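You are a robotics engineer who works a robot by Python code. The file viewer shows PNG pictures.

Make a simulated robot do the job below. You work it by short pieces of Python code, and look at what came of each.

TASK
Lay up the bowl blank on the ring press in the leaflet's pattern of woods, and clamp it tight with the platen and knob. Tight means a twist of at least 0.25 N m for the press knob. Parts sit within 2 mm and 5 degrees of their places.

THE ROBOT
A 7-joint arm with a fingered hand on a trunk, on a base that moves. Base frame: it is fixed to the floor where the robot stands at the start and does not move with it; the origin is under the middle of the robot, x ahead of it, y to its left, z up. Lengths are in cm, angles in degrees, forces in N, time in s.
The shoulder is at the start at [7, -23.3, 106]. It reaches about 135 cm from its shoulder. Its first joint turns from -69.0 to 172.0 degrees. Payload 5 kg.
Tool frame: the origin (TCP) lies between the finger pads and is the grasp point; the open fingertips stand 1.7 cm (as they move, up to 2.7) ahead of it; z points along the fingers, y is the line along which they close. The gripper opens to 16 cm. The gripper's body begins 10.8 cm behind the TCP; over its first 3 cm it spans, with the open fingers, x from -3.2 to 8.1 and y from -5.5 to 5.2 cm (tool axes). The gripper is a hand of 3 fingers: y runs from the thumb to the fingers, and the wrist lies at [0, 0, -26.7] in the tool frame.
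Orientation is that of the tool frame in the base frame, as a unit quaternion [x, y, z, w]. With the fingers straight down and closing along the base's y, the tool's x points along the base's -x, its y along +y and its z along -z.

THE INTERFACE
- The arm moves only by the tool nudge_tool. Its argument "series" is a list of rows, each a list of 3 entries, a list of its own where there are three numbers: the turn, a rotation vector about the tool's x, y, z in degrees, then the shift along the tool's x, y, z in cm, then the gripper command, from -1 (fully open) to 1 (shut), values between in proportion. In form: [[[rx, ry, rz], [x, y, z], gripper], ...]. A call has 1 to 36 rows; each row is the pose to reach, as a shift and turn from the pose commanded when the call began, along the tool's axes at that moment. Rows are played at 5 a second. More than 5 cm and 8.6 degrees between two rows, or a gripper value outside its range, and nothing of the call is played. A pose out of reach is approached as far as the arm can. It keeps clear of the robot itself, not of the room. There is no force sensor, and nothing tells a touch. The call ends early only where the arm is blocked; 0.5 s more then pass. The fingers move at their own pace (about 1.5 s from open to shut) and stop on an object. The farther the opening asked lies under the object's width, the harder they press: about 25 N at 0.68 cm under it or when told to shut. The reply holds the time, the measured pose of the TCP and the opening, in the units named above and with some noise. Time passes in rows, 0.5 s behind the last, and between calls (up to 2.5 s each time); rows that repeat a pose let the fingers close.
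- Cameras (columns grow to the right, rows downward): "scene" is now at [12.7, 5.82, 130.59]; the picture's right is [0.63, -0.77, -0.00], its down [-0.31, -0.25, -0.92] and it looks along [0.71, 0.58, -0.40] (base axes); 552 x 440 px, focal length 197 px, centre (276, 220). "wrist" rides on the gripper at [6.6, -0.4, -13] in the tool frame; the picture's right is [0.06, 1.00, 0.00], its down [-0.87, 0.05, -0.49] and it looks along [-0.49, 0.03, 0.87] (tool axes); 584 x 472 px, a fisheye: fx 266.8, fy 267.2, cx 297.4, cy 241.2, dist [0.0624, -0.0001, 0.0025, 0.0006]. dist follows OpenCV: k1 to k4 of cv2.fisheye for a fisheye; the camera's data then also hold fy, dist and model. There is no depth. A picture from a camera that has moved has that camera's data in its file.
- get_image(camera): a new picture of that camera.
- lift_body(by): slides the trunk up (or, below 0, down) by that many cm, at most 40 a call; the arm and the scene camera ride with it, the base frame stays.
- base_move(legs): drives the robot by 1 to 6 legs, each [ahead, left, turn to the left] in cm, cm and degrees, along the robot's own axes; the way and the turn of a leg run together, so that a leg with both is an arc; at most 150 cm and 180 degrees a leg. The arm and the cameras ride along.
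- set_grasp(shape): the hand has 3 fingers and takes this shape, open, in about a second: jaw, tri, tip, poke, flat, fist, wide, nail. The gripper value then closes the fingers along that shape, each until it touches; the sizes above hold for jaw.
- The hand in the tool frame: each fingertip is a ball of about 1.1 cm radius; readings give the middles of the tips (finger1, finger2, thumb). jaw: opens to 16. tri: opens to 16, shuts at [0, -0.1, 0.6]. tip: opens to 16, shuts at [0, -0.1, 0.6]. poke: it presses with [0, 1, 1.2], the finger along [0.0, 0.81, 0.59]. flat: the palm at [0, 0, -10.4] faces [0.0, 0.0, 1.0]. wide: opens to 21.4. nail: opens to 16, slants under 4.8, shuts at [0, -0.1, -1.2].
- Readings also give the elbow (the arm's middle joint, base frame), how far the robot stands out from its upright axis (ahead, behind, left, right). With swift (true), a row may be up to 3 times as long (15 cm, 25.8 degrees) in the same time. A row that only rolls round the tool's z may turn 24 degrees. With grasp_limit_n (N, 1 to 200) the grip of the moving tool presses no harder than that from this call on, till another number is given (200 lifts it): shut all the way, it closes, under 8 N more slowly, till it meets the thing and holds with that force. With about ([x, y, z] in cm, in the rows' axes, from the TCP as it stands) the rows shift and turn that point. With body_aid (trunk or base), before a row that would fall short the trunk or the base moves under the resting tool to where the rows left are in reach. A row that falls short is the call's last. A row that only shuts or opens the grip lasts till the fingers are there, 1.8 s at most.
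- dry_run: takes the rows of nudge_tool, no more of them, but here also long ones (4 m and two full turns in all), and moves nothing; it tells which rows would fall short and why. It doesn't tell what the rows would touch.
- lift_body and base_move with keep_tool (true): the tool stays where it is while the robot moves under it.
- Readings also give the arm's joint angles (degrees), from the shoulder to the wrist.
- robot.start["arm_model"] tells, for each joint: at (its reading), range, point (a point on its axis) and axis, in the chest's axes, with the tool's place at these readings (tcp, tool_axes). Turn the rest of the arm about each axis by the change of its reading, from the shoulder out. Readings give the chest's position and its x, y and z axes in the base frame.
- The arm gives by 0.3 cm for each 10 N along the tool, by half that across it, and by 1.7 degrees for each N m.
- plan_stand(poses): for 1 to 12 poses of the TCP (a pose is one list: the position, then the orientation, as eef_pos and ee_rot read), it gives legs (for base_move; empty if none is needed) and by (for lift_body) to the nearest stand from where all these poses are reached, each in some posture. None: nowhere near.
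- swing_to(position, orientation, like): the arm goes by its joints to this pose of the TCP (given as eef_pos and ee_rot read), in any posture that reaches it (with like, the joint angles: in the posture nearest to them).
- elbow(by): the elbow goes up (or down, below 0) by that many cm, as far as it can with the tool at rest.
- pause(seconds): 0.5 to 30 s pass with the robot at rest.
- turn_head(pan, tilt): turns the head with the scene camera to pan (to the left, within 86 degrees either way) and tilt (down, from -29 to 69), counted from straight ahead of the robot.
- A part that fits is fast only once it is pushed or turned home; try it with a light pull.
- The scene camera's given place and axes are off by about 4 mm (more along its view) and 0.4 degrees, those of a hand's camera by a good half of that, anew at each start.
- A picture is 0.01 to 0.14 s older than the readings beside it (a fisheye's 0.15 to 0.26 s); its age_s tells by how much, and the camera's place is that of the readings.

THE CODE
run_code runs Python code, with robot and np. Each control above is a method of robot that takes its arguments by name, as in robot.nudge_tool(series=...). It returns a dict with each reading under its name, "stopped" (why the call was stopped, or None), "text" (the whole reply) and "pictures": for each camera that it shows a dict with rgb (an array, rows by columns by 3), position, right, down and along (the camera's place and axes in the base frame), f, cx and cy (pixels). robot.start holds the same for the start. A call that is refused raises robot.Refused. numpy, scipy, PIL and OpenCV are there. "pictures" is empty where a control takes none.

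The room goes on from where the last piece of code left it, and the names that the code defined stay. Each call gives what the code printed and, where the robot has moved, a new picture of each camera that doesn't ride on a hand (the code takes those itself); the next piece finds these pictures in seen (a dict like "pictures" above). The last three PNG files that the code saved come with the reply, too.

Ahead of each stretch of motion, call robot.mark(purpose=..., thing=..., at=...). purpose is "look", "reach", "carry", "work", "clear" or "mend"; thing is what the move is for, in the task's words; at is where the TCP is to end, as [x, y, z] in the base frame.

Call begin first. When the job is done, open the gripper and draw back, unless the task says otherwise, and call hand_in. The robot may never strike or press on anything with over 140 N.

Request:
begin()

```text
The code runs in /workdir/runs/start0.
time_s: 0.0
eef_pos: [53.58, 23.88, 118.41]
ee_rot: [0.0, 1.0, 0.0, -0.001]
gripper_width: 15.98
shape: jaw
fingertips: [[1.5, 9.02, 0.73], [-1.49, 8.97, 0.64], [-0.07, -9.21, 0.44]]
joint angles: [143.2, -1.0, -95.0, 90.0, -83.7, 53.1, 91.6]
elbow: [40.87, -18.67, 150.76]
trunk travel left (down, up): [-45.0, 49.0]
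robot x, y, heading: [-0.12, 0.33, 0.1]
stands out: [59.1, 28.0, 34.1, 30.4]
chest position: [0.37, -0.11, 105.99]
chest axes: [[1.0, 0.0, -0.0035], [0.0, 1.0, 0.0008], [0.0035, -0.0008, 1.0]]
head pan, tilt: [39.3, 23.3]
at 0 s; pictures: scene
```

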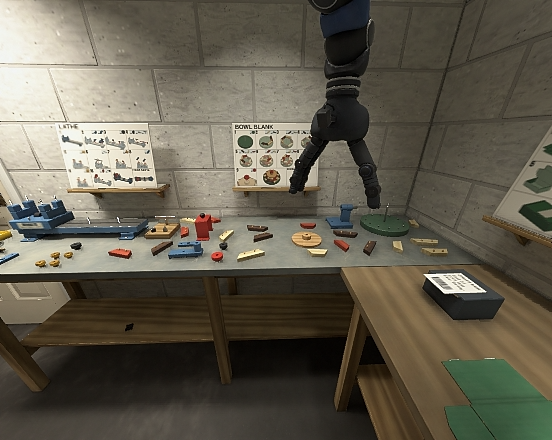

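```python
import numpy as np, cv2, json
from PIL import Image
s=robot.start
for k,v in s.items():
    if k!='pictures': print(k, ':', v)
p=s['pictures']['scene']
print({k:v for k,v in p.items() if k!='rgb'})
im=Image.fromarray(p['rgb']).crop((200,100,470,290)).resize((1350,950),Image.LANCZOS); im.save('a.png')
w=robot.get_image(camera='wrist')
print(w.keys())
pw=w['pictures']['wrist']
print({k:v for k,v in pw.items() if k!='rgb'})
Image.fromarray(pw['rgb']).resize((1168,944),Image.LANCZOS).save('b.png')
```

```text
stopped : None
text : time_s: 0.0
eef_pos: [53.58, 23.88, 118.41]
ee_rot: [0.0, 1.0, 0.0, -0.001]
gripper_width: 15.98
shape: jaw
fingertips: [[1.5, 9.02, 0.73], [-1.49, 8.97, 0.64], [-0.07, -9.21, 0.44]]
joint angles: [143.2, -1.0, -95.0, 90.0, -83.7, 53.1, 91.6]
elbow: [40.87, -18.67, 150.76]
trunk travel left (down, up): [-45.0, 49.0]
robot x, y, heading: [-0.12, 0.33, 0.1]
stands out: [59.1, 28.0, 34.1, 30.4]
chest position: [0.37, -0.11, 105.99]
chest axes: [[1.0, 0.0, -0.0035], [0.0, 1.0, 0.0008], [0.0035, -0.0008, 1.0]]
head pan, tilt: [39.3, 23.3]
time_s : 0.0
eef_pos : [53.58, 23.88, 118.41]
ee_rot : [0.0, 1.0, 0.0, -0.001]
gripper_width : 15.98
shape : jaw
fingertips : [[1.5, 9.02, 0.73], [-1.49, 8.97, 0.64], [-0.07, -9.21, 0.44]]
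joint angles : [143.2, -1.0, -95.0, 90.0, -83.7, 53.1, 91.6]
elbow : [40.87, -18.67, 150.76]
trunk travel left (down, up) : [-45.0, 49.0]
robot x, y, heading : [-0.12, 0.33, 0.1]
stands out : [59.1, 28.0, 34.1, 30.4]
chest position : [0.37, -0.11, 105.99]
chest axes : [[1.0, 0.0, -0.0035], [0.0, 1.0, 0.0008], [0.0035, -0.0008, 1.0]]
head pan, tilt : [39.3, 23.3]
arm_model : {'at': [143.24, -1.03, -95.03, 89.97, -83.67, 53.09, 91.63], 'range': [[-66.0, 170.0], [-23.0, 147.0], [-147.0, 147.0], [2.0, 144.0], [-84.0, 84.0], [-115.0, 115.0], [-172.0, 172.0]], 'point': [[6.63, -14.44, 0.09], [6.63, -23.23, 0.1], [16.66, -22.92, 13.63], [40.3, -18.44, 44.95], [45.09, 23.88, 45.13], [52.66, 24.09, 39.52], [52.69, 24.08, 34.02]], 'axis': [[0.0, -1.0, 0.0008], [0.8033, -0.0005, -0.5956], [0.5955, 0.0186, 0.8031], [-0.8011, 0.0881, 0.592], [0.5955, 0.0181, 0.8032], [-0.0286, 0.9996, -0.0013], [0.006, -0.0011, -1.0]], 'slides': [False, False, False, False, False, False, False], 'tcp': [52.82, 24.06, 12.85], 'tool_axes': [[-1.0, -0.0002, -0.006], [-0.0002, 1.0, -0.0011], [0.006, -0.0011, -1.0]]}
{'position': array([ 12.7 ,   5.82, 130.59]), 'right': array([ 0.6333, -0.7739, -0.0028]), 'down': array([-0.3096, -0.25  , -0.9174]), 'along': array([ 0.7092,  0.5819, -0.398 ]), 'f': 196.8, 'cx': 276.0, 'cy': 220.0, 'age_s': 0.04}
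dict_keys(['stopped', 'text', 'taken', 'pictures'])
{'position': array([ 47.09,  23.47, 131.29]), 'right': array([-6.22e-02,  9.98e-01,  3.00e-04]), 'down': array([0.8696, 0.0539, 0.4908]), 'along': array([ 0.4899,  0.0308, -0.8713]), 'f': 266.8, 'cx': 297.4, 'cy': 241.2, 'fy': 267.2, 'dist': array([ 0.0624, -0.0001,  0.0025,  0.0006]), 'model': 'fisheye', 'age_s': 0.209}
at 0 s; pictures: a.png, b.png
```

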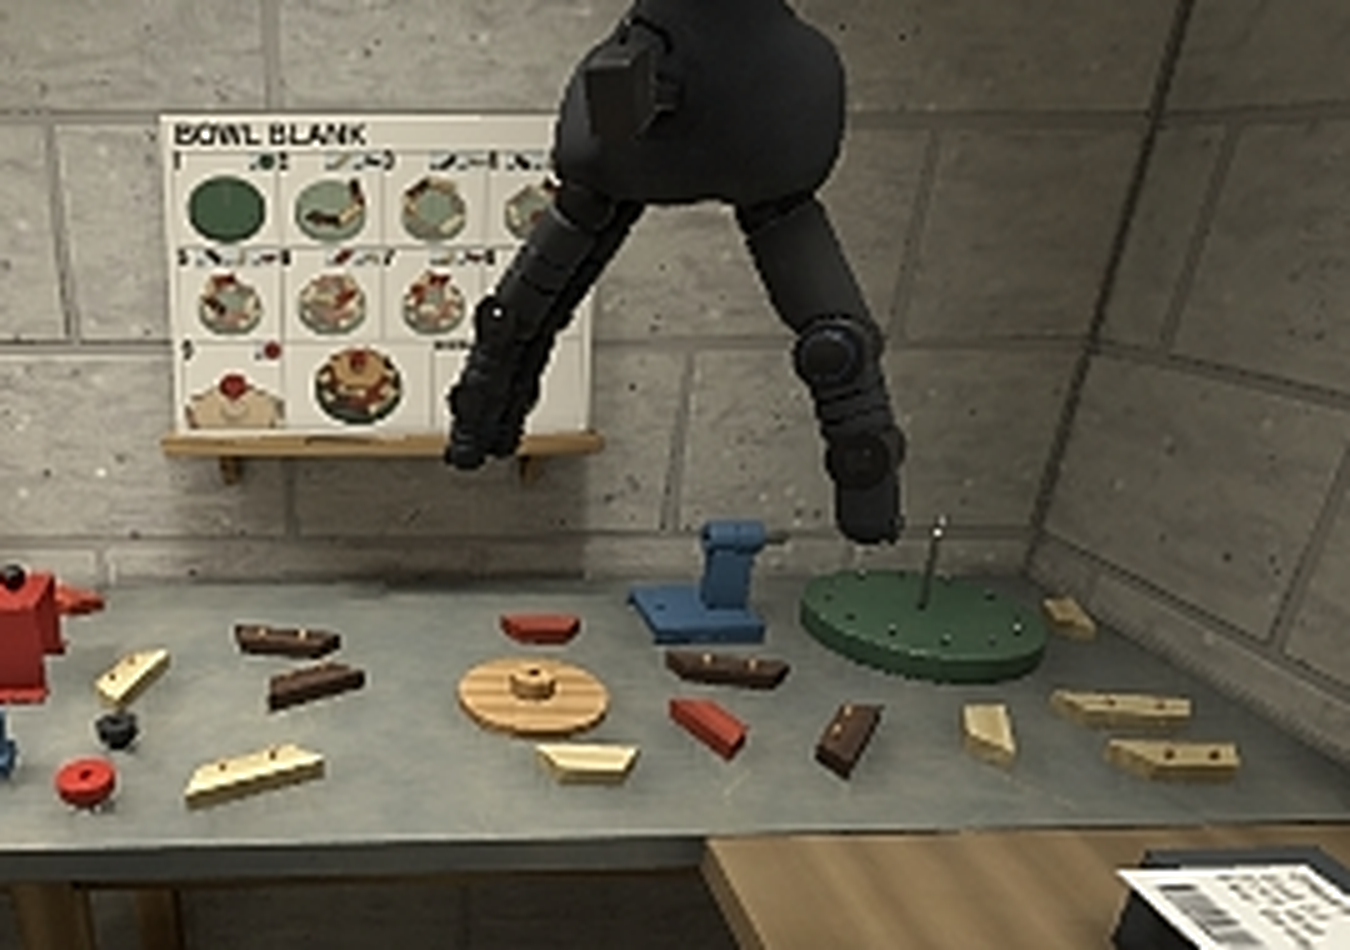

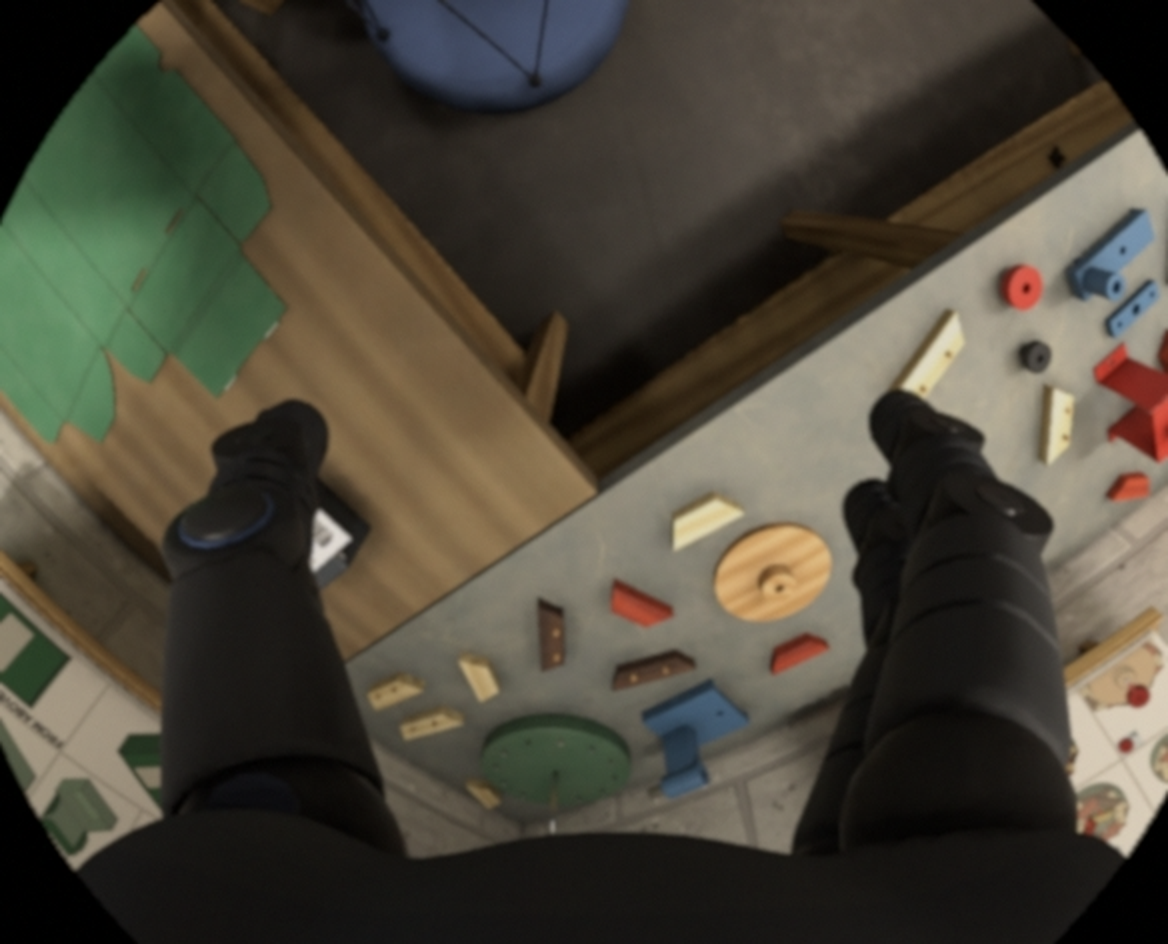

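```python
from scipy.spatial.transform import Rotation as Rot
from scipy.optimize import least_squares
np.set_printoptions(precision=2,suppress=True,linewidth=150)
def camR(p): return np.array([p['right'],p['down'],p['along']],float).T
def ray(p,uv):
    uv=np.atleast_2d(np.array(uv,float))
    if p.get('model')=='fisheye':
        x=(uv[:,0]-p['cx'])/p['f']; y=(uv[:,1]-p['cy'])/p['fy']
        td=np.hypot(x,y)+1e-12; th=td.copy(); k=p['dist']
        for i in range(12):
            f=th*(1+k[0]*th**2+k[1]*th**4+k[2]*th**6+k[3]*th**8)-td
            df=1+3*k[0]*th**2+5*k[1]*th**4+7*k[2]*th**6+9*k[3]*th**8
            th-=f/df
        d=np.c_[x/td*np.sin(th),y/td*np.sin(th),np.cos(th)]
    else:
        d=np.c_[(uv[:,0]-p['cx'])/p['f'],(uv[:,1]-p['cy'])/p['f'],np.ones(len(uv))]
        d/=np.linalg.norm(d,axis=1)[:,None]
    return d@camR(p).T
def proj(p,P):
    P=np.array(P,float); sh=P.shape[:-1]
    c=(P.reshape(-1,3)-np.array(p['position']))@camR(p)
    if p.get('model')=='fisheye':
        r=np.hypot(c[:,0],c[:,1])+1e-12; th=np.arctan2(r,c[:,2]); k=p['dist']
        td=th*(1+k[0]*th**2+k[1]*th**4+k[2]*th**6+k[3]*th**8)
        uv=np.c_[p['cx']+p['f']*td*c[:,0]/r,p['cy']+p['fy']*td*c[:,1]/r]
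    else:
        z=np.where(c[:,2]>1e-3,c[:,2],1e-3)
        uv=np.c_[p['cx']+p['f']*c[:,0]/z,p['cy']+p['f']*c[:,1]/z]
    return uv.reshape(sh+(2,))
def tri(*obs):
    A=np.zeros((3,3));b=np.zeros(3)
    for p,uv in obs:
        d=ray(p,uv)[0]; M=np.eye(3)-np.outer(d,d); A+=M; b+=M@np.array(p['position'])
    X=np.linalg.solve(A,b)
    return X,[float(np.round(np.linalg.norm(proj(p,X)-np.array(uv)),1)) for p,uv in obs]
def onz(p,uv,z):
    d=ray(p,uv); o=np.array(p['position']); t=(z-o[2])/d[:,2]
    return (o+d*t[:,None]).squeeze()
S0=robot.start['pictures']['scene']; W0=pw
def a2s(u,v): return (200+u/5-0.5,100+v/5-0.5)
def b2w(u,v): return (u/2-0.5,v/2-0.5)
for n,a,b in [('platenhole',(532,672),(779,586)),('redknob',(86,773),(1026,288)),('corner',(706,841),(597,489)),('rodbase',(924,607),(555,772)),('blk',(116,720),(1039,356))]:
    print(n,tri((S0,a2s(*a)),(W0,b2w(*b))))
```

```text
platenhole (array([81.35, 44.87, 90.01]), [0.2, 0.3])
redknob (array([47.8 , 63.88, 88.53]), [0.5, 1.0])
corner (array([73.37, 25.15, 85.78]), [0.3, 0.5])
rodbase (array([119.84,  21.76,  89.41]), [0.7, 1.0])
blk (array([53.83, 68.01, 88.87]), [0.7, 1.5])
at 0 s; pictures: none, as the robot has not moved
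```

```python
def ortho(p,x0,x1,y0,y1,z,res,grid=10,name=None,interp=cv2.INTER_CUBIC):
    # image: up = +x, left = +y
    xs=np.arange(x1,x0,-1/res); ys=np.arange(y1,y0,-1/res)
    X,Y=np.meshgrid(xs,ys,indexing='ij')
    uv=proj(p,np.stack([X,Y,np.full_like(X,z)],-1)).astype(np.float32)
    im=cv2.remap(p['rgb'],uv[...,0],uv[...,1],interp)
    if grid:
        for x in np.arange(np.ceil(x0/grid)*grid,x1,grid):
            r=int(round((x1-x)*res)); 
            for y in np.arange(np.ceil(y0/grid)*grid,y1,grid):
                c=int(round((y1-y)*res)); cv2.drawMarker(im,(c,r),(0,255,255),cv2.MARKER_CROSS,5,1)
            cv2.putText(im,'%g'%x,(2,r+4),0,0.4,(255,255,0),1)
        for y in np.arange(np.ceil(y0/grid)*grid,y1,grid):
            c=int(round((y1-y)*res)); cv2.putText(im,'%g'%y,(c-8,12),0,0.4,(255,255,0),1)
    if name: Image.fromarray(im).save(name)
    return im
ortho(S0,-40,160,-60,160,86,5,name='a.png'); ortho(W0,-40,160,-60,160,86,5,name='b.png');
```

```text
at 0 s; pictures: a.png, b.png
```

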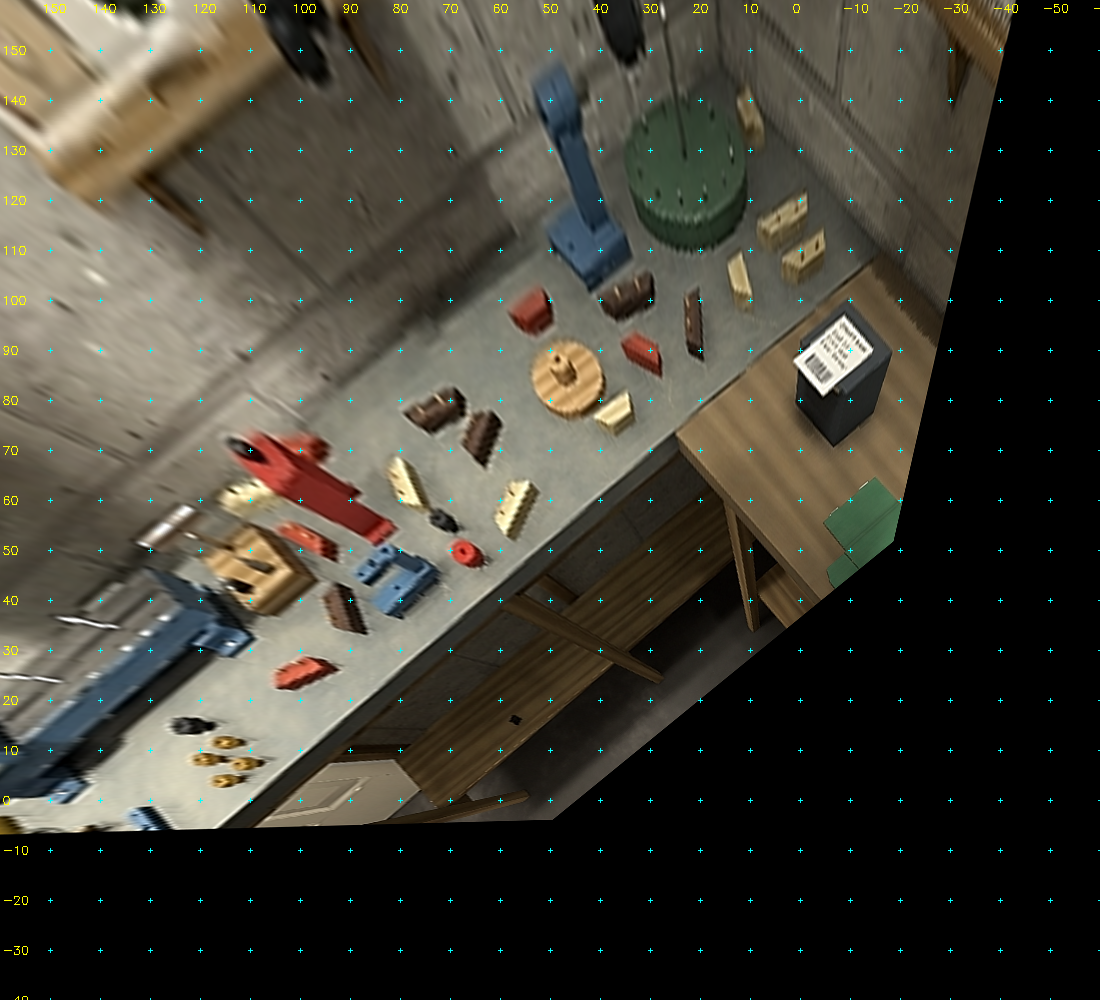

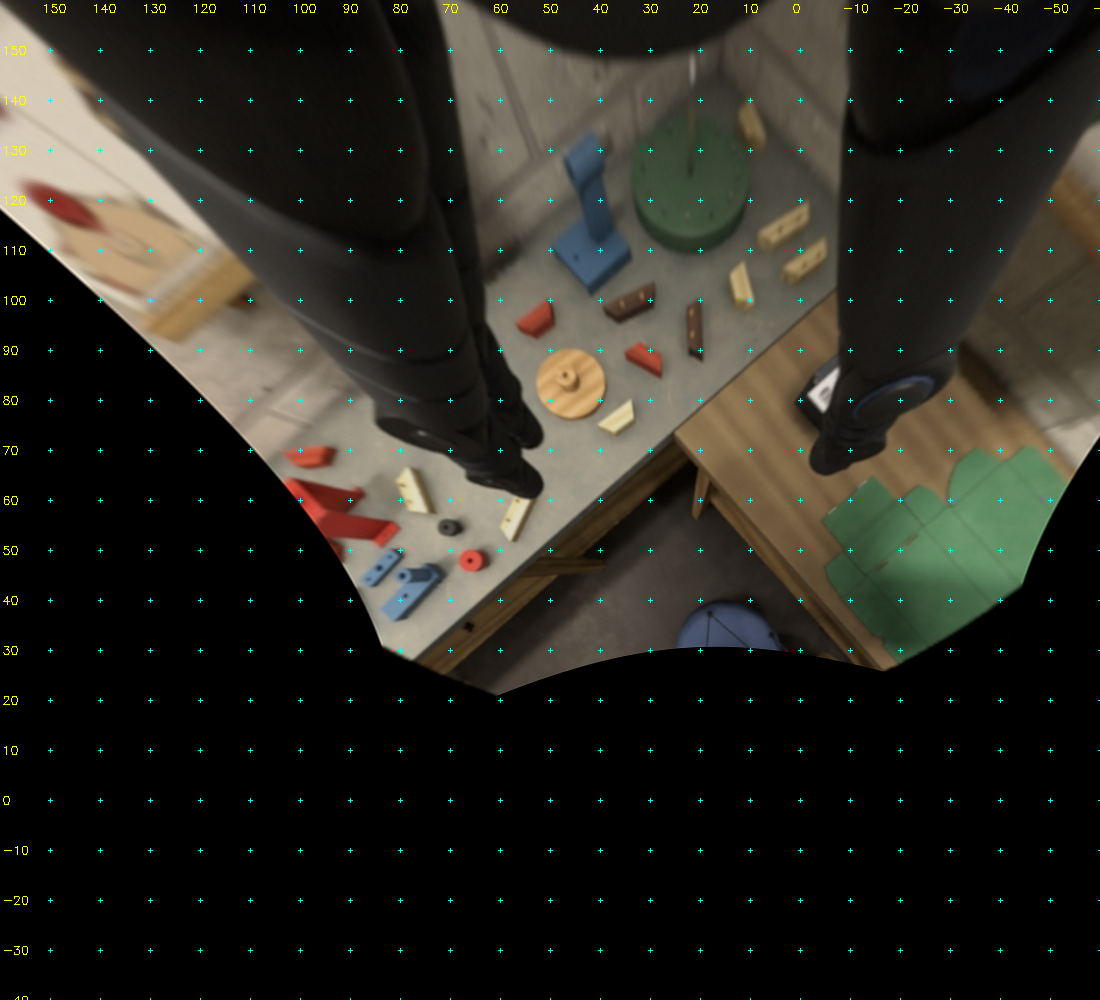

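```python
AM=robot.start['arm_model']
Q0=np.array(AM['at']); LIM=np.array(AM['range']); PT=np.array(AM['point']); AX=np.array(AM['axis']); AX/=np.linalg.norm(AX,axis=1)[:,None]
TCP0=np.array(AM['tcp']); RT0=np.array(AM['tool_axes']).T
def rodr(a,t):
    K=np.array([[0,-a[2],a[1]],[a[2],0,-a[0]],[-a[1],a[0],0]]); return np.eye(3)+np.sin(t)*K+(1-np.cos(t))*K@K
def fk(q,full=False):
    R=np.eye(3);t=np.zeros(3);pts=[];axs=[]
    for i in range(7):
        pts.append(R@PT[i]+t); axs.append(R@AX[i])
        Ri=rodr(AX[i],np.radians(q[i]-Q0[i])); ti=PT[i]-Ri@PT[i]
        t=R@ti+t; R=R@Ri
    if full: return R@TCP0+t,R@RT0,np.array(pts),np.array(axs)
    return R@TCP0+t,R@RT0
def ik(P,R,q0,w=0.002):
    def f(q):
        p,r=fk(q); return np.r_[p-P,np.degrees(Rot.from_matrix(r@R.T).as_rotvec())*0.5,w*(q-q0)]
    r=least_squares(f,np.clip(q0,LIM[:,0]+.01,LIM[:,1]-.01),bounds=(LIM[:,0],LIM[:,1]),max_nfev=60)
    return r.x,np.linalg.norm(r.fun[:6])
print(fk(np.zeros(7),True))
# bench frame
TH=np.radians(39.3); RB=rodr(np.array([0,0,1.]),TH)
def B2W(P): return np.array(P,float)@RB.T
def W2B(P): return np.array(P,float)@RB
def orthoB(p,a0,a1,b0,b1,z,res,grid=10,name=None,interp=cv2.INTER_CUBIC):
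    q=dict(p); q['position']=W2B(p['position'])
    for k in ('right','down','along'): q[k]=W2B(p[k])
    return ortho(q,a0,a1,b0,b1,z,res,grid,name,interp)
orthoB(S0,50,135,-90,90,87,7,name='a.png');
for uv in [(232,123),(318,123),(235,187),(318,187),(233,190)]:
    d=W2B(ray(S0,uv)[0]); o=W2B(S0['position']); print(uv,[o+d*(a-o[0])/d[0] for a in (112,116,120)])
```

```text
(array([   7.12,  -23.34, -134.58]), array([[-0.,  1.,  0.],
       [ 1.,  0., -0.],
       [-0.,  0., -1.]]), array([[   6.63,  -14.44,    0.09],
       [   6.63,  -23.23,    0.09],
       [   6.69,  -23.25,  -16.75],
       [  10.6 ,  -23.28,  -56.05],
       [   6.99,  -23.31,  -98.49],
       [   7.01,  -23.32, -107.91],
       [   7.04,  -23.32, -113.41]]), array([[ 0., -1.,  0.],
       [-1., -0., -0.],
       [ 0., -0., -1.],
       [-0., -1.,  0.],
       [-1.,  0., -0.],
       [-0., -1.,  0.],
       [ 0., -0., -1.]]))
(232, 123) [array([112.  ,  16.22, 135.44]), array([116.  ,  17.02, 135.63]), array([120.  ,  17.82, 135.83])]
(318, 123) [array([112.  , -22.43, 135.33]), array([116.  , -23.2 , 135.52]), array([120.  , -23.97, 135.71])]
(235, 187) [array([112.  ,  17.37, 106.21]), array([116.  ,  18.22, 105.22]), array([120.  ,  19.07, 104.23])]
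(318, 187) [array([112.  , -24.83, 106.09]), array([116. , -25.7, 105.1]), array([120.  , -26.56, 104.1 ])]
(233, 190) [array([112.  ,  18.53, 104.66]), array([116.  ,  19.43, 103.6 ]), array([120.  ,  20.32, 102.55])]
at 0 s; pictures: a.png
```

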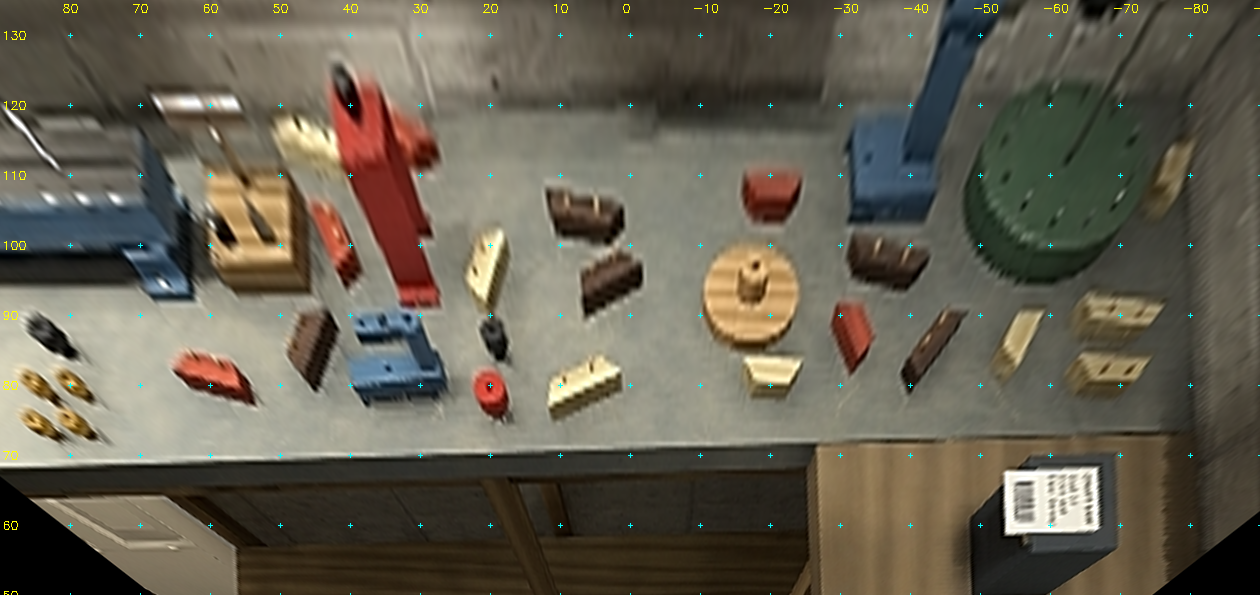

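```python
TH=np.radians(41); RB=rodr(np.array([0,0,1.]),TH)
def Rz(d): return rodr(np.array([0,0,1.]),np.radians(d))
RDOWN=np.array([[-1,0,0],[0,1,0],[0,0,-1.]])
T={'press':(105.5,-62.5,93),'pressHi':(105.5,-62.5,112),'c1':(106,-80,88),'c2':(80,-71,88),'near':(80,-22,88),'nearHi':(80,-22,105),'n2':(80,4,88),'farL':(115,43,88),'farLHi':(115,43,108),'L':(83,57,88)}
def margin(P,ch,hd):
    Pc=Rz(hd).T@(np.array(P)-ch)
    best=None
    # maximise the joint margin, yaw free, elbow high
    for q0 in ([120,20,-95,70,-50,50,0],[60,70,-90,70,-70,0,0],[140,0,-150,70,0,70,0]):
        def f(q):
            qq=np.r_[q,0]
            p,r,pts,_=fk(qq,True)
            m=np.minimum(q-LIM[:6,0],LIM[:6,1]-q)
            return np.r_[(p-Pc)*3,(r[:2,2])*200,np.maximum(0,25-m)*0.1,max(0,120-(pts[3,2]+ch[2]))*0.2]
        r=least_squares(f,np.clip(q0[:6],LIM[:6,0]+1,LIM[:6,1]-1),bounds=(LIM[:6,0],LIM[:6,1]),max_nfev=40)
        m=np.minimum(r.x-LIM[:6,0],LIM[:6,1]-r.x).min(); e=np.linalg.norm(r.fun[:5])
        sc=m if e<0.5 else -e
        if best is None or sc>best[0]: best=(sc,r.x)
    return best
for c in [(36,5),(30,5)]:
  for hd in (0,20,35):
    for z in (116,131,146):
        print(c,hd,z,[int(margin(P,np.array([c[0],c[1],z]),hd)[0]) for P in T.values()])
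```

```text
(36, 5) 0 116 [0, -19, 0, 25, -9, 0, 3, 0, -5, -20]
(36, 5) 0 131 [8, 0, 11, 25, 0, -9, 7, 0, -1, -21]
(36, 5) 0 146 [20, 5, 24, 25, 10, -1, 16, -3, 0, -20]
(36, 5) 20 116 [23, 10, 25, 13, -27, -17, -15, 21, 17, 10]
(36, 5) 20 131 [24, 21, 25, 22, -17, -27, -5, 22, 20, 9]
(36, 5) 20 146 [25, 25, 27, 34, 3, -19, 8, 23, 22, 8]
(36, 5) 35 116 [16, 5, 23, -1, -35, -25, -32, 19, 14, 24]
(36, 5) 35 131 [25, 13, 31, 24, -23, -35, -21, 21, 18, 24]
(36, 5) 35 146 [34, 22, 42, 32, 1, -26, 2, 24, 21, 23]
(30, 5) 0 116 [1, -12, 2, 25, 3, 7, 10, -7, -14, -18]
(30, 5) 0 131 [10, 0, 13, 25, 7, 3, 13, -8, -8, -19]
(30, 5) 0 146 [21, 8, 23, 22, 16, 6, 22, -13, -7, -19]
(30, 5) 20 116 [24, 11, 25, 18, -12, -3, -1, 19, 12, 11]
(30, 5) 20 131 [25, 22, 24, 25, -2, -12, 3, 21, 18, 10]
(30, 5) 20 146 [24, 25, 25, 37, 9, -4, 13, 21, 20, 9]
(30, 5) 35 116 [20, 8, 25, 4, -20, -11, -18, 18, 11, 24]
(30, 5) 35 131 [25, 17, 33, 23, -10, -20, -7, 21, 16, 25]
(30, 5) 35 146 [35, 25, 44, 32, 6, -12, 7, 24, 20, 24]
at 0 s; pictures: none, as the robot has not moved
```

```python
T['nearHi']=(80,-22,100); T['farLHi']=(115,43,102)
import time; t0=time.time()
for c in [(18,4),(24,4),(24,12)]:
  for hd in (15,25):
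    for z in (131,146):
        print(c,hd,z,[int(margin(P,np.array([c[0],c[1],z]),hd)[0]) for P in T.values()])
print(time.time()-t0)
```

```text
(18, 4) 15 131 [6, -6, 10, 24, 12, 6, 19, -4, -4, 4]
(18, 4) 15 146 [20, 3, 19, 27, 22, 14, 23, -11, -5, 2]
(18, 4) 25 131 [0, 23, 8, 25, 4, -4, 14, 15, 10, 16]
(18, 4) 25 146 [18, 24, 24, 41, 20, 8, 23, 0, 15, 15]
(24, 4) 15 131 [3, -18, 9, 25, 7, 4, 13, 9, 9, 4]
(24, 4) 15 146 [19, 0, 24, 32, 17, 9, 21, 0, 9, 3]
(24, 4) 25 131 [25, 22, 3, 25, 3, 0, 8, 19, 16, 16]
(24, 4) 25 146 [25, 25, 25, 37, 13, 5, 17, 21, 19, 15]
(24, 12) 15 131 [3, -20, 10, 25, 6, 0, 9, 19, 17, 13]
(24, 12) 15 146 [19, 0, 14, 33, 18, 9, 18, 18, 19, 12]
(24, 12) 25 131 [24, 24, 7, 27, 6, 3, 4, 20, 18, 23]
(24, 12) 25 146 [24, 25, 22, 38, 16, 8, 14, 23, 20, 23]
19.65740394592285
at 0 s; pictures: none, as the robot has not moved
```

```python
def show(r,keys=('stopped','time_s','eef_pos','ee_rot','gripper_width','joint angles','elbow','chest position','robot x, y, heading')):
    print({k:r.get(k) for k in keys if k in r})
tg=B2W([24,8,0]); print(tg)
robot.mark(purpose='reach',thing='ring press and wood segments',at=[12.9,80.5,118.4])
r=robot.base_move(legs=[[float(tg[0]),float(tg[1]),0],[0,0,66]]); show(r)
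r=robot.turn_head(pan=-38,tilt=38); show(r)
S1=robot.get_image(camera='scene')['pictures']['scene']; W1=robot.get_image(camera='wrist')['pictures']['wrist']
def big(p,name,k=2,box=None):
    im=Image.fromarray(p['rgb'])
    if box: im=im.crop(box)
    im.resize((int(im.width*k),int(im.height*k)),Image.LANCZOS).save(name)
big(S1,'a.png',2.5); big(W1,'b.png')
```

```text
[12.86 21.78  0.  ]
{'stopped': None, 'time_s': 4.6, 'eef_pos': [12.35, 80.56, 118.42], 'ee_rot': [-0.548, 0.836, 0.0, -0.001], 'gripper_width': 15.99, 'joint angles': [143.3, -1.1, -95.0, 89.9, -83.7, 53.1, 91.6], 'elbow': [46.06, 51.9, 150.56], 'chest position': [13.03, 22.24, 105.89], 'robot x, y, heading': [12.78, 21.77, 66.7]}
{'stopped': None, 'time_s': 6.5, 'eef_pos': [12.5, 80.6, 118.52], 'ee_rot': [-0.547, 0.837, 0.0, -0.002], 'gripper_width': 15.99, 'joint angles': [143.2, -1.0, -95.0, 89.9, -83.7, 53.1, 91.6], 'elbow': [46.29, 51.9, 150.67], 'chest position': [13.08, 22.21, 105.89], 'robot x, y, heading': [12.79, 21.77, 66.6]}
at 6 s; pictures: scene, a.png, b.png
```

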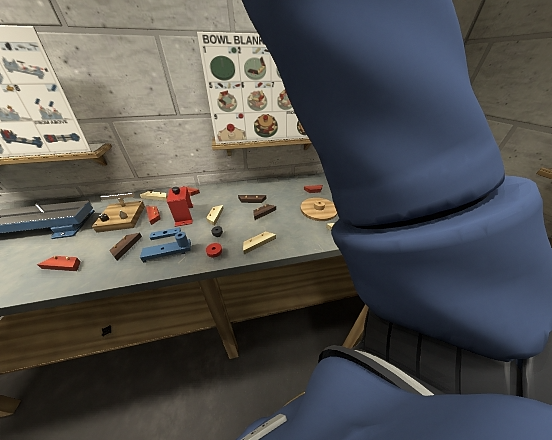

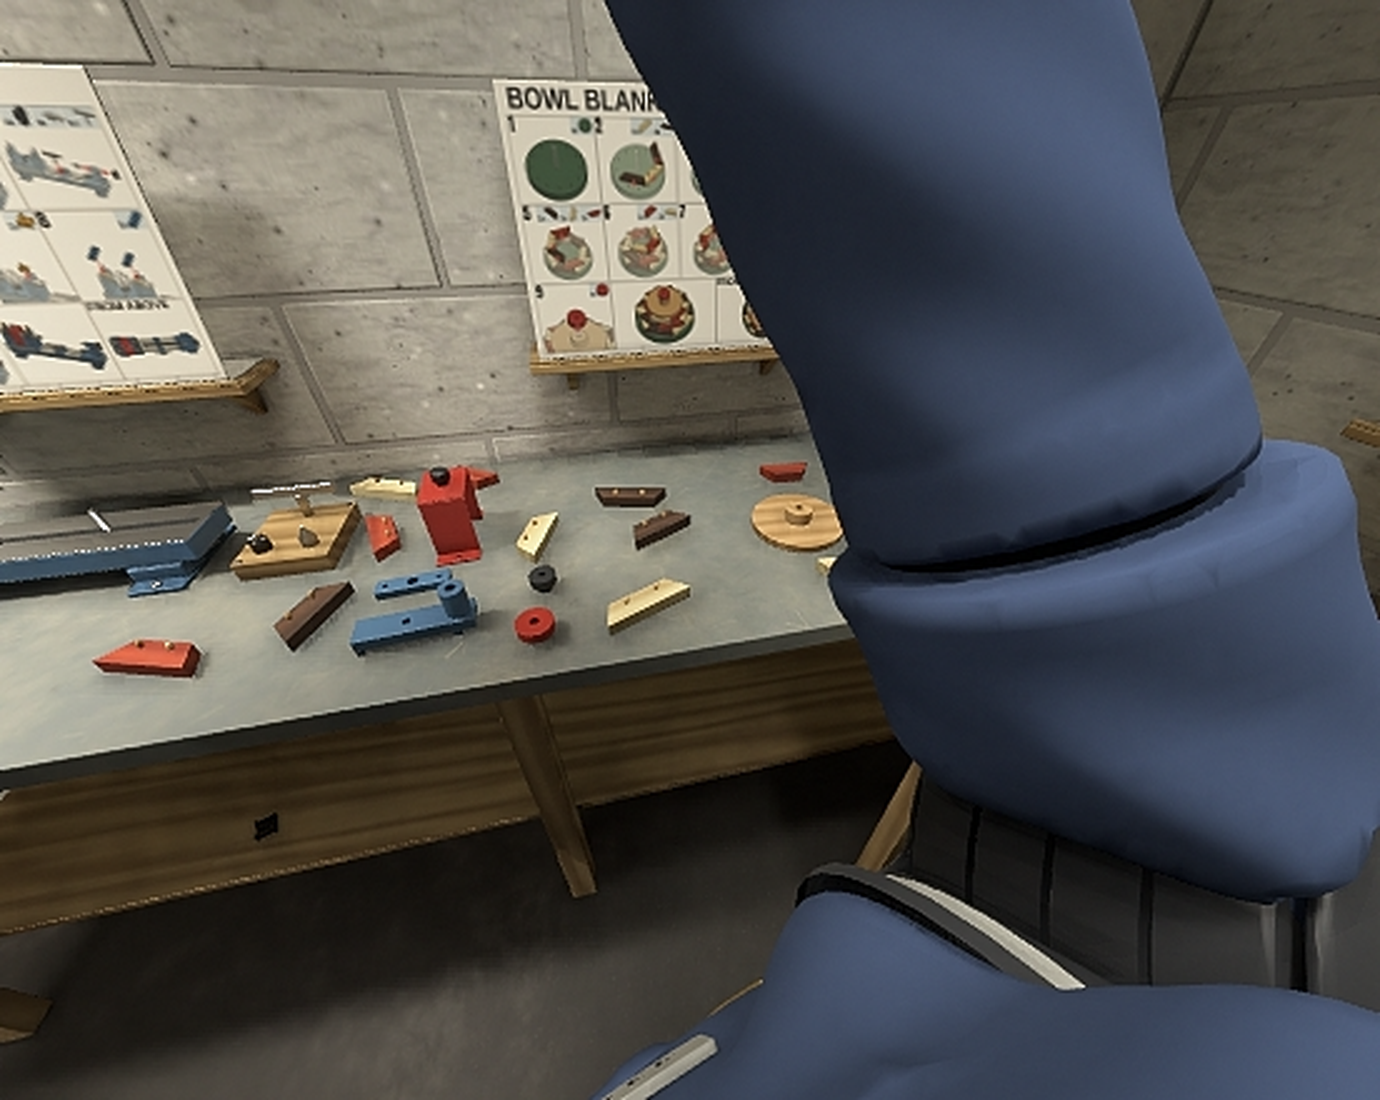

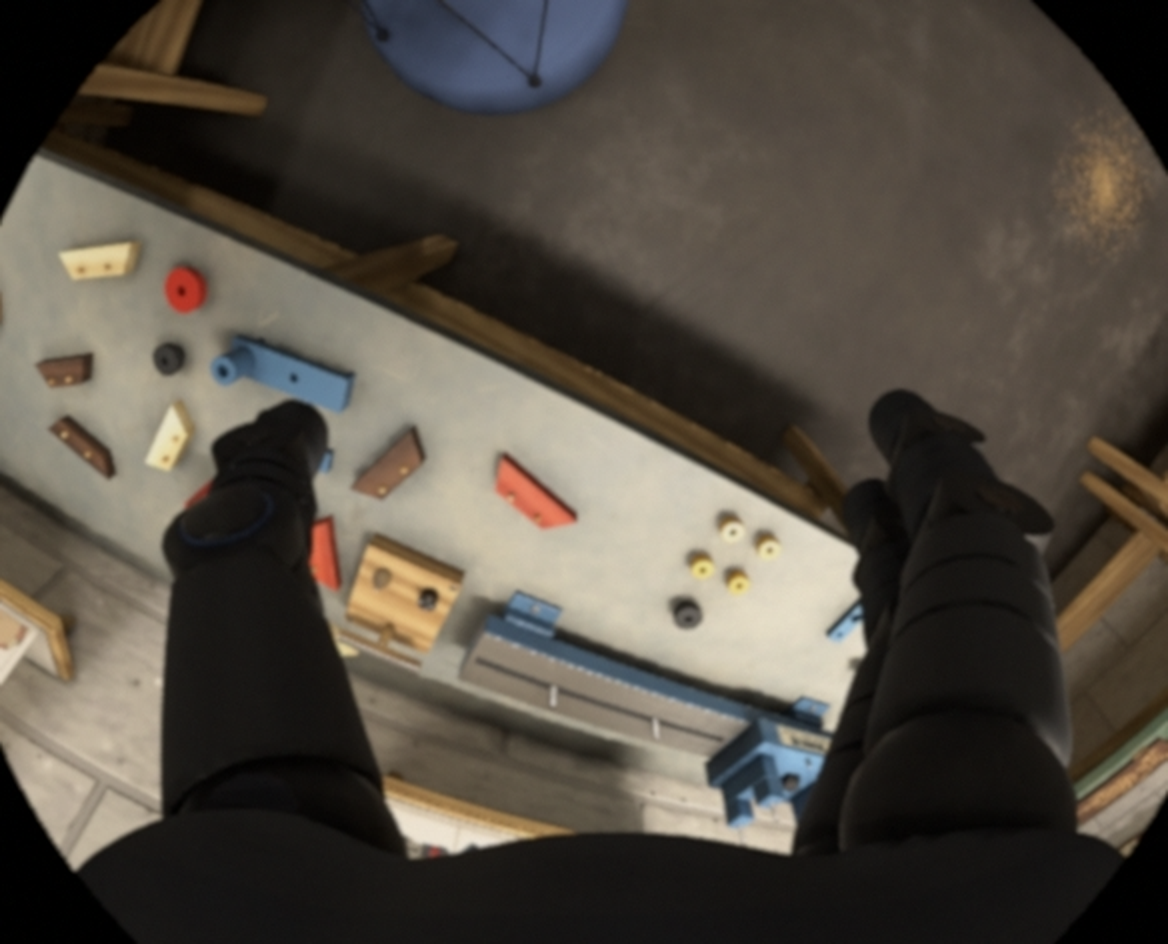

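```python
robot.mark(purpose='look',thing='leaflet',at=[12.5,80.6,158.4])
r=robot.lift_body(by=40); show(r); print(r['text'])
S2=robot.get_image(camera='scene')['pictures']['scene']; 
g=robot.get_image(camera='wrist'); W2=g['pictures']['wrist']; print(g['text'], g['taken'])
```

```text
{'stopped': None, 'time_s': 11.9, 'eef_pos': [12.51, 80.59, 158.39], 'ee_rot': [-0.547, 0.837, 0.0, -0.002], 'gripper_width': 15.99, 'joint angles': [143.2, -1.0, -95.0, 90.2, -83.5, 53.1, 91.9], 'elbow': [46.24, 51.87, 190.74], 'chest position': [13.13, 22.26, 145.95], 'robot x, y, heading': [12.79, 21.77, 66.6]}
time_s: 11.9
eef_pos: [12.51, 80.59, 158.39]
ee_rot: [-0.547, 0.837, 0.0, -0.002]
gripper_width: 15.99
shape: jaw
fingertips: [[1.55, 9.07, 0.59], [-1.49, 8.98, 0.55], [-0.07, -9.21, 0.44]]
joint angles: [143.2, -1.0, -95.0, 90.2, -83.5, 53.1, 91.9]
elbow: [46.24, 51.87, 190.74]
trunk travel left (down, up): [-85.0, 9.0]
robot x, y, heading: [12.79, 21.77, 66.6]
stands out: [59.2, 28.0, 34.1, 30.5]
chest position: [13.13, 22.26, 145.95]
chest axes: [[0.4, 0.9165, -0.0035], [-0.9165, 0.4, 0.0009], [0.0022, 0.0029, 1.0]]
head pan, tilt: [-37.9, 38.1]
taken
at 12 s; pictures: scene
```

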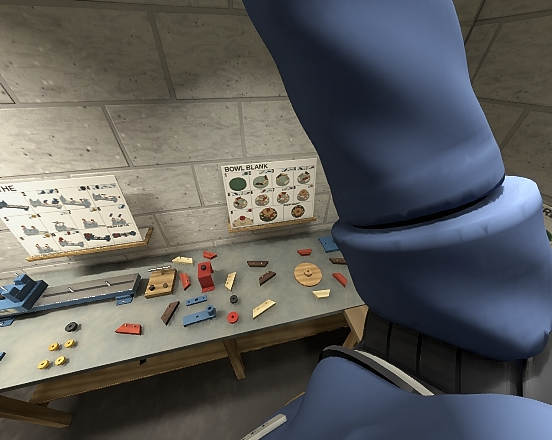

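```python
from scipy.spatial.transform import Slerp
print(tri((S1,(197.5,31.5)),(S2,(222,163)),(S0,(232,123))))
for uv2,uv0 in [((222,163),(232,123)),((316,158),(318,123)),((230,227),(235,187))]:
    X,e=tri((S2,uv2),(S0,uv0)); print(W2B(X),e)
CAMT=np.array([6.6,-0.4,-13.])
def poseB(a,b,z,yaw=0,pitch=0):
    # yaw: bench-frame heading of the tool's -x; pitch: fingers raised toward that heading
    R=RB@Rz(yaw)@rodr(np.array([0,1.,0]),-np.radians(pitch))@RDOWN
    return B2W([a,b,z]),R
def quat(R): return [float(x) for x in Rot.from_matrix(R).as_quat()]
P,R=poseB(104,3,125,0,60); print(W2B(P+R@CAMT),W2B(R@np.array([-.49,.03,.87])))
class St: pass
ST=St(); ST.P=np.array([12.5,80.6,158.42]); ST.R=Rot.from_quat([-0.547,0.837,0,-0.002]).as_matrix(); ST.g=-1.0; ST.last=r
def rows_from(poses):
    out=[]
    for P,R,g in poses:
        out.append([[float(x) for x in np.degrees(Rot.from_matrix(ST.R.T@R).as_rotvec())],[float(x) for x in ST.R.T@(P-ST.P)],float(np.clip(g,-1,1))])
    return out
def lin(P0,R0,g0,P1,R1,g1,step=4.5,ang=8.0,ease=True):
    d=np.linalg.norm(P1-P0); rv=Rot.from_matrix(R0.T@R1).as_rotvec(); a=np.degrees(np.linalg.norm(rv))
    N=max(d/step,a/ang)
    n=max(1,int(np.ceil(N+(1 if ease and N>1.5 else 0))))
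    w=np.ones(n)
    if ease and n>2: w[0]=w[-1]=0.5
    s=np.cumsum(w)/w.sum()
    return [(P0+(P1-P0)*t,R0@Rot.from_rotvec(rv*t).as_matrix(),g0+(g1-g0)*t) for t in s]
path=lin(ST.P,ST.R,-1,P,R,-1); print(len(path))
d=robot.dry_run(series=rows_from(path)); print(d['text'])
ch=np.array([24,8,146.])
for k,Pt in T.items(): print(k,margin(Pt,ch,25.6))
```

```text
(array([ 81.48,  89.  , 135.86]), [0.2, 1.1, 0.9])
[119.81  13.71 135.89] [1.1, 0.9]
[117.33 -27.25 135.71] [0.4, 0.4]
[114.46  14.44 105.7 ] [0.1, 0.1]
[ 89.44   2.6  125.78] [ 1.    0.03 -0.01]
18
every row is in reach
fingertips at the last pose, as now bent (base frame): [[70.3, 77.2, 123.7], [71.4, 78.2, 126.3], [82.8, 64.0, 125.1]]
press (np.float64(25.0), array([ -6.62,  95.16, -26.95,  73.45, -59.  ,  14.04]))
pressHi (np.float64(25.0), array([  0.01, 111.69, -34.71,  80.86, -59.  ,  26.69]))
c1 (np.float64(24.999999999999687), array([  64.73,   80.69, -107.33,   35.62,  -59.  ,   30.29]))
c2 (np.float64(37.36917221973876), array([ 38.68, 109.63, -97.57,  92.52, -32.67,  13.08]))
near (np.float64(14.657782894650751), array([  86.38,   87.71, -122.1 ,  129.34,  -61.16,  -21.68]))
nearHi (np.float64(6.587554836769499), array([-11.34, 104.27, -18.04, 137.41, -59.26, -10.81]))
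n2 (np.float64(15.396887331981816), array([  88.71,   52.05, -123.71,  128.6 ,  -62.05,  -21.27]))
farL (np.float64(22.72942385952478), array([  87.34,    6.92, -123.62,   49.9 ,  -61.27,   19.09]))
farLHi (np.float64(20.33125502619236), array([  98.85,    9.1 , -125.94,   59.37,  -63.67,   24.78]))
L (np.float64(20.006459523590475), array([  89.87,   -2.99, -119.85,   77.77,  -60.68,    6.13]))
at 12 s; pictures: scene
```

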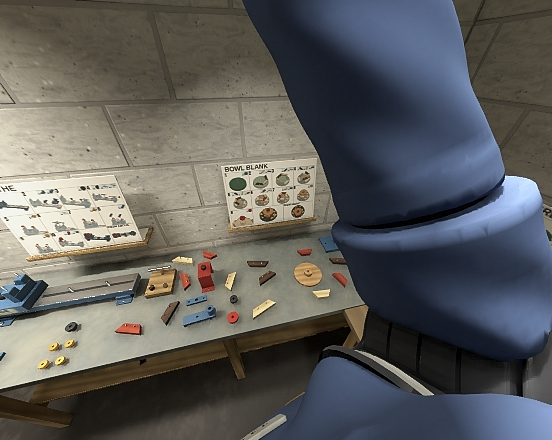

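```python
def run(poses,**kw):
    r=None
    for i in range(0,len(poses),36):
        ch=poses[i:i+36]
        r=robot.nudge_tool(series=rows_from(ch),**kw)
        ST.P,ST.R,ST.g=ch[-1][0].copy(),ch[-1][1].copy(),ch[-1][2]; ST.last=r
        if r['stopped']: print('STOPPED',r['stopped']); print(r['text']); break
    return r
def rep(r):
    Pm=np.array(r['eef_pos']); Rm=Rot.from_quat(r['ee_rot']).as_matrix()
    print('t',r['time_s'],'B',W2B(Pm),'err',W2B(Pm-ST.P),'rot',np.degrees(Rot.from_matrix(RB.T@Rm@ST.R.T@RB).as_rotvec()),'w',r['gripper_width'],'q',r['joint angles'],'elb',W2B(r['elbow']),'chz',r['chest position'][2])
def mark(pu,th,P): robot.mark(purpose=pu,thing=th,at=[round(float(x),1) for x in P])
def shot(cam='wrist',n=4):
    ps=[robot.get_image(camera=cam)['pictures'][cam] for i in range(n)]
    p=dict(ps[-1]); p['rgb']=np.clip(np.mean([q['rgb'].astype(float) for q in ps],0)+.5,0,255).astype(np.uint8)
    p['position']=np.mean([q['position'] for q in ps],0)
    Rm=Rot.from_matrix(np.array([camR(q) for q in ps])).mean().as_matrix()
    p['right'],p['down'],p['along']=Rm[:,0],Rm[:,1],Rm[:,2]
    p['all']=np.array([q['position'] for q in ps]); p['cmdP']=ST.P.copy(); p['cmdR']=ST.R.copy()
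    return p
P,R=poseB(103,2.5,124,0,60)
mark('look','leaflet',P)
r=run(lin(ST.P,ST.R,-1,P,R,-1)); rep(r)
L1=shot(n=6); print(L1['all'])
Image.fromarray(L1['rgb'][::-1,::-1]).resize((1460,1180),Image.LANCZOS).save('a.png')
```

```text
t 16.8 B [ 95.97  11.79 130.43] err [-7.03  9.29  6.43] rot [-2.56 10.52  4.09] w 15.99 q [147.4, 20.2, -146.0, 144.2, -64.3, -26.6, 127.2] elb [ 76.15 -12.31 189.22] chz 146.05
[[ 55.06  61.65 133.93]
 [ 55.06  61.65 133.93]
 [ 55.06  61.65 133.93]
 [ 55.06  61.65 133.93]
 [ 55.06  61.65 133.93]
 [ 55.06  61.65 133.93]]
at 17 s; pictures: scene, a.png
```

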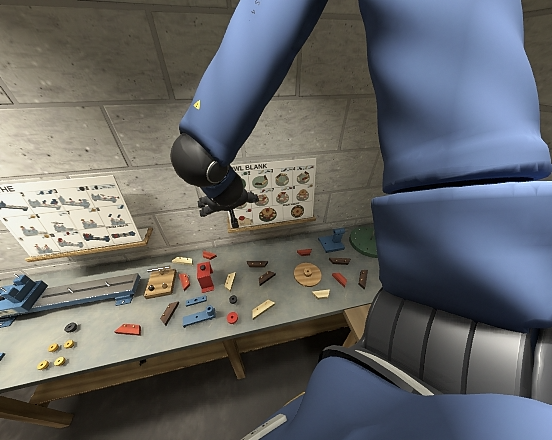

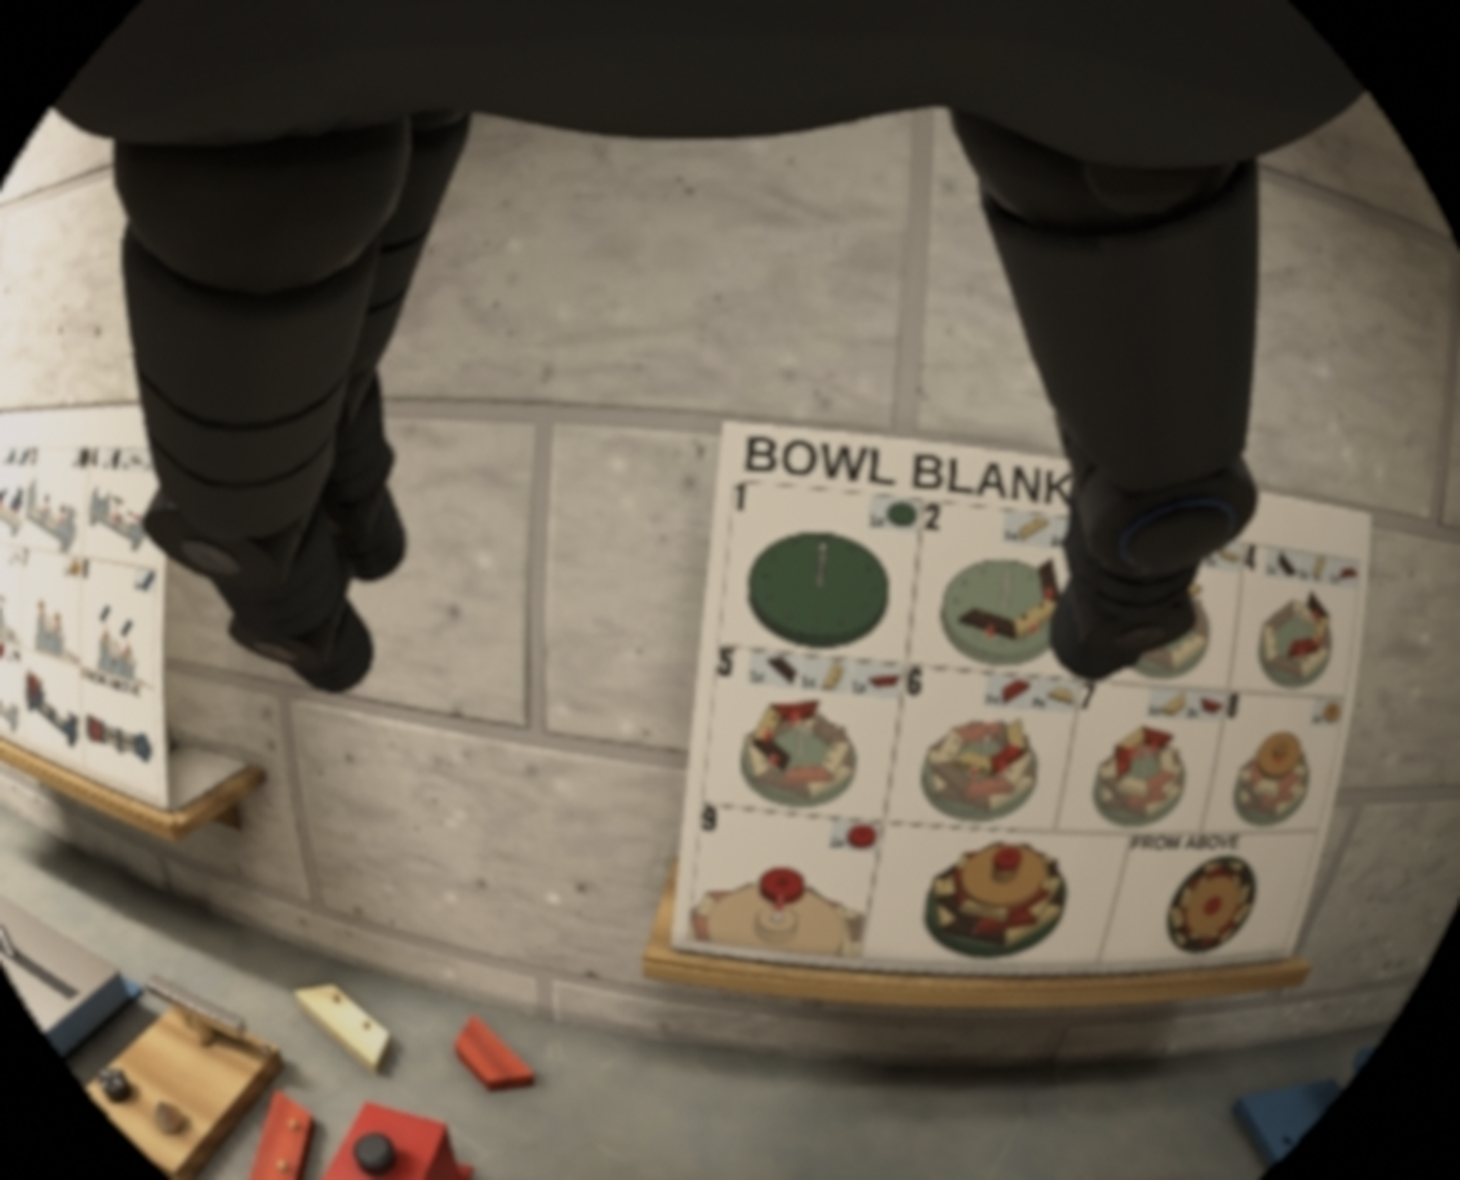

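```python
print(r['text']); print({k:v for k,v in r.items() if k not in('text','pictures')}.keys())
d=robot.dry_run(series=[[[0,0,0],[0,0,0],-1]]); print(d['text']); print(d.keys())
a=robot.get_image(camera='wrist')['pictures']['wrist']['rgb'].astype(float); b=robot.get_image(camera='wrist')['pictures']['wrist']['rgb'].astype(float); print(np.std(a-b))
```

```text
time_s: 16.8
eef_pos: [64.7, 71.86, 130.43]
ee_rot: [-0.357, 0.835, 0.145, 0.392]
gripper_width: 15.99
shape: jaw
fingertips: [[1.55, 9.07, 0.59], [-1.49, 8.98, 0.55], [-0.07, -9.21, 0.44]]
joint angles: [147.4, 20.2, -146.0, 144.2, -64.3, -26.6, 127.2]
elbow: [65.55, 40.67, 189.22]
out of reach, approached as far as the arm can: row 15 (row 15: joint 3, 4 at its end (1 is at the shoulder); short by 2.1 cm and 2.0 degrees)
joints allow a turn about the tool's z of: [40.0, -290.0]
trunk travel left (down, up): [-85.0, 9.0]
robot x, y, heading: [12.79, 21.77, 66.6]
stands out: [72.9, 28.0, 28.0, 50.6]
chest position: [13.41, 22.13, 146.05]
chest axes: [[0.4001, 0.9165, -0.0034], [-0.9165, 0.4001, 0.0032], [0.0043, 0.0019, 1.0]]
head pan, tilt: [-37.9, 38.1]
dict_keys(['stopped', 'time_s', 'eef_pos', 'ee_rot', 'gripper_width', 'shape', 'fingertips', 'joint angles', 'elbow', 'out of reach, approached as far as the arm can', "joints allow a turn about the tool's z of", 'trunk travel left (down, up)', 'robot x, y, heading', 'stands out', 'chest position', 'chest axes', 'head pan, tilt'])
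every row is in reach
fingertips at the last pose, as now bent (base frame): [[58.1, 77.6, 128.5], [59.4, 79.1, 130.8], [71.6, 65.5, 130.4]]
dict_keys(['stopped', 'text', 'every row is in reach', 'fingertips at the last pose, as now bent (base frame)', 'pictures'])
1.2918904007933156
at 17 s; pictures: scene
```

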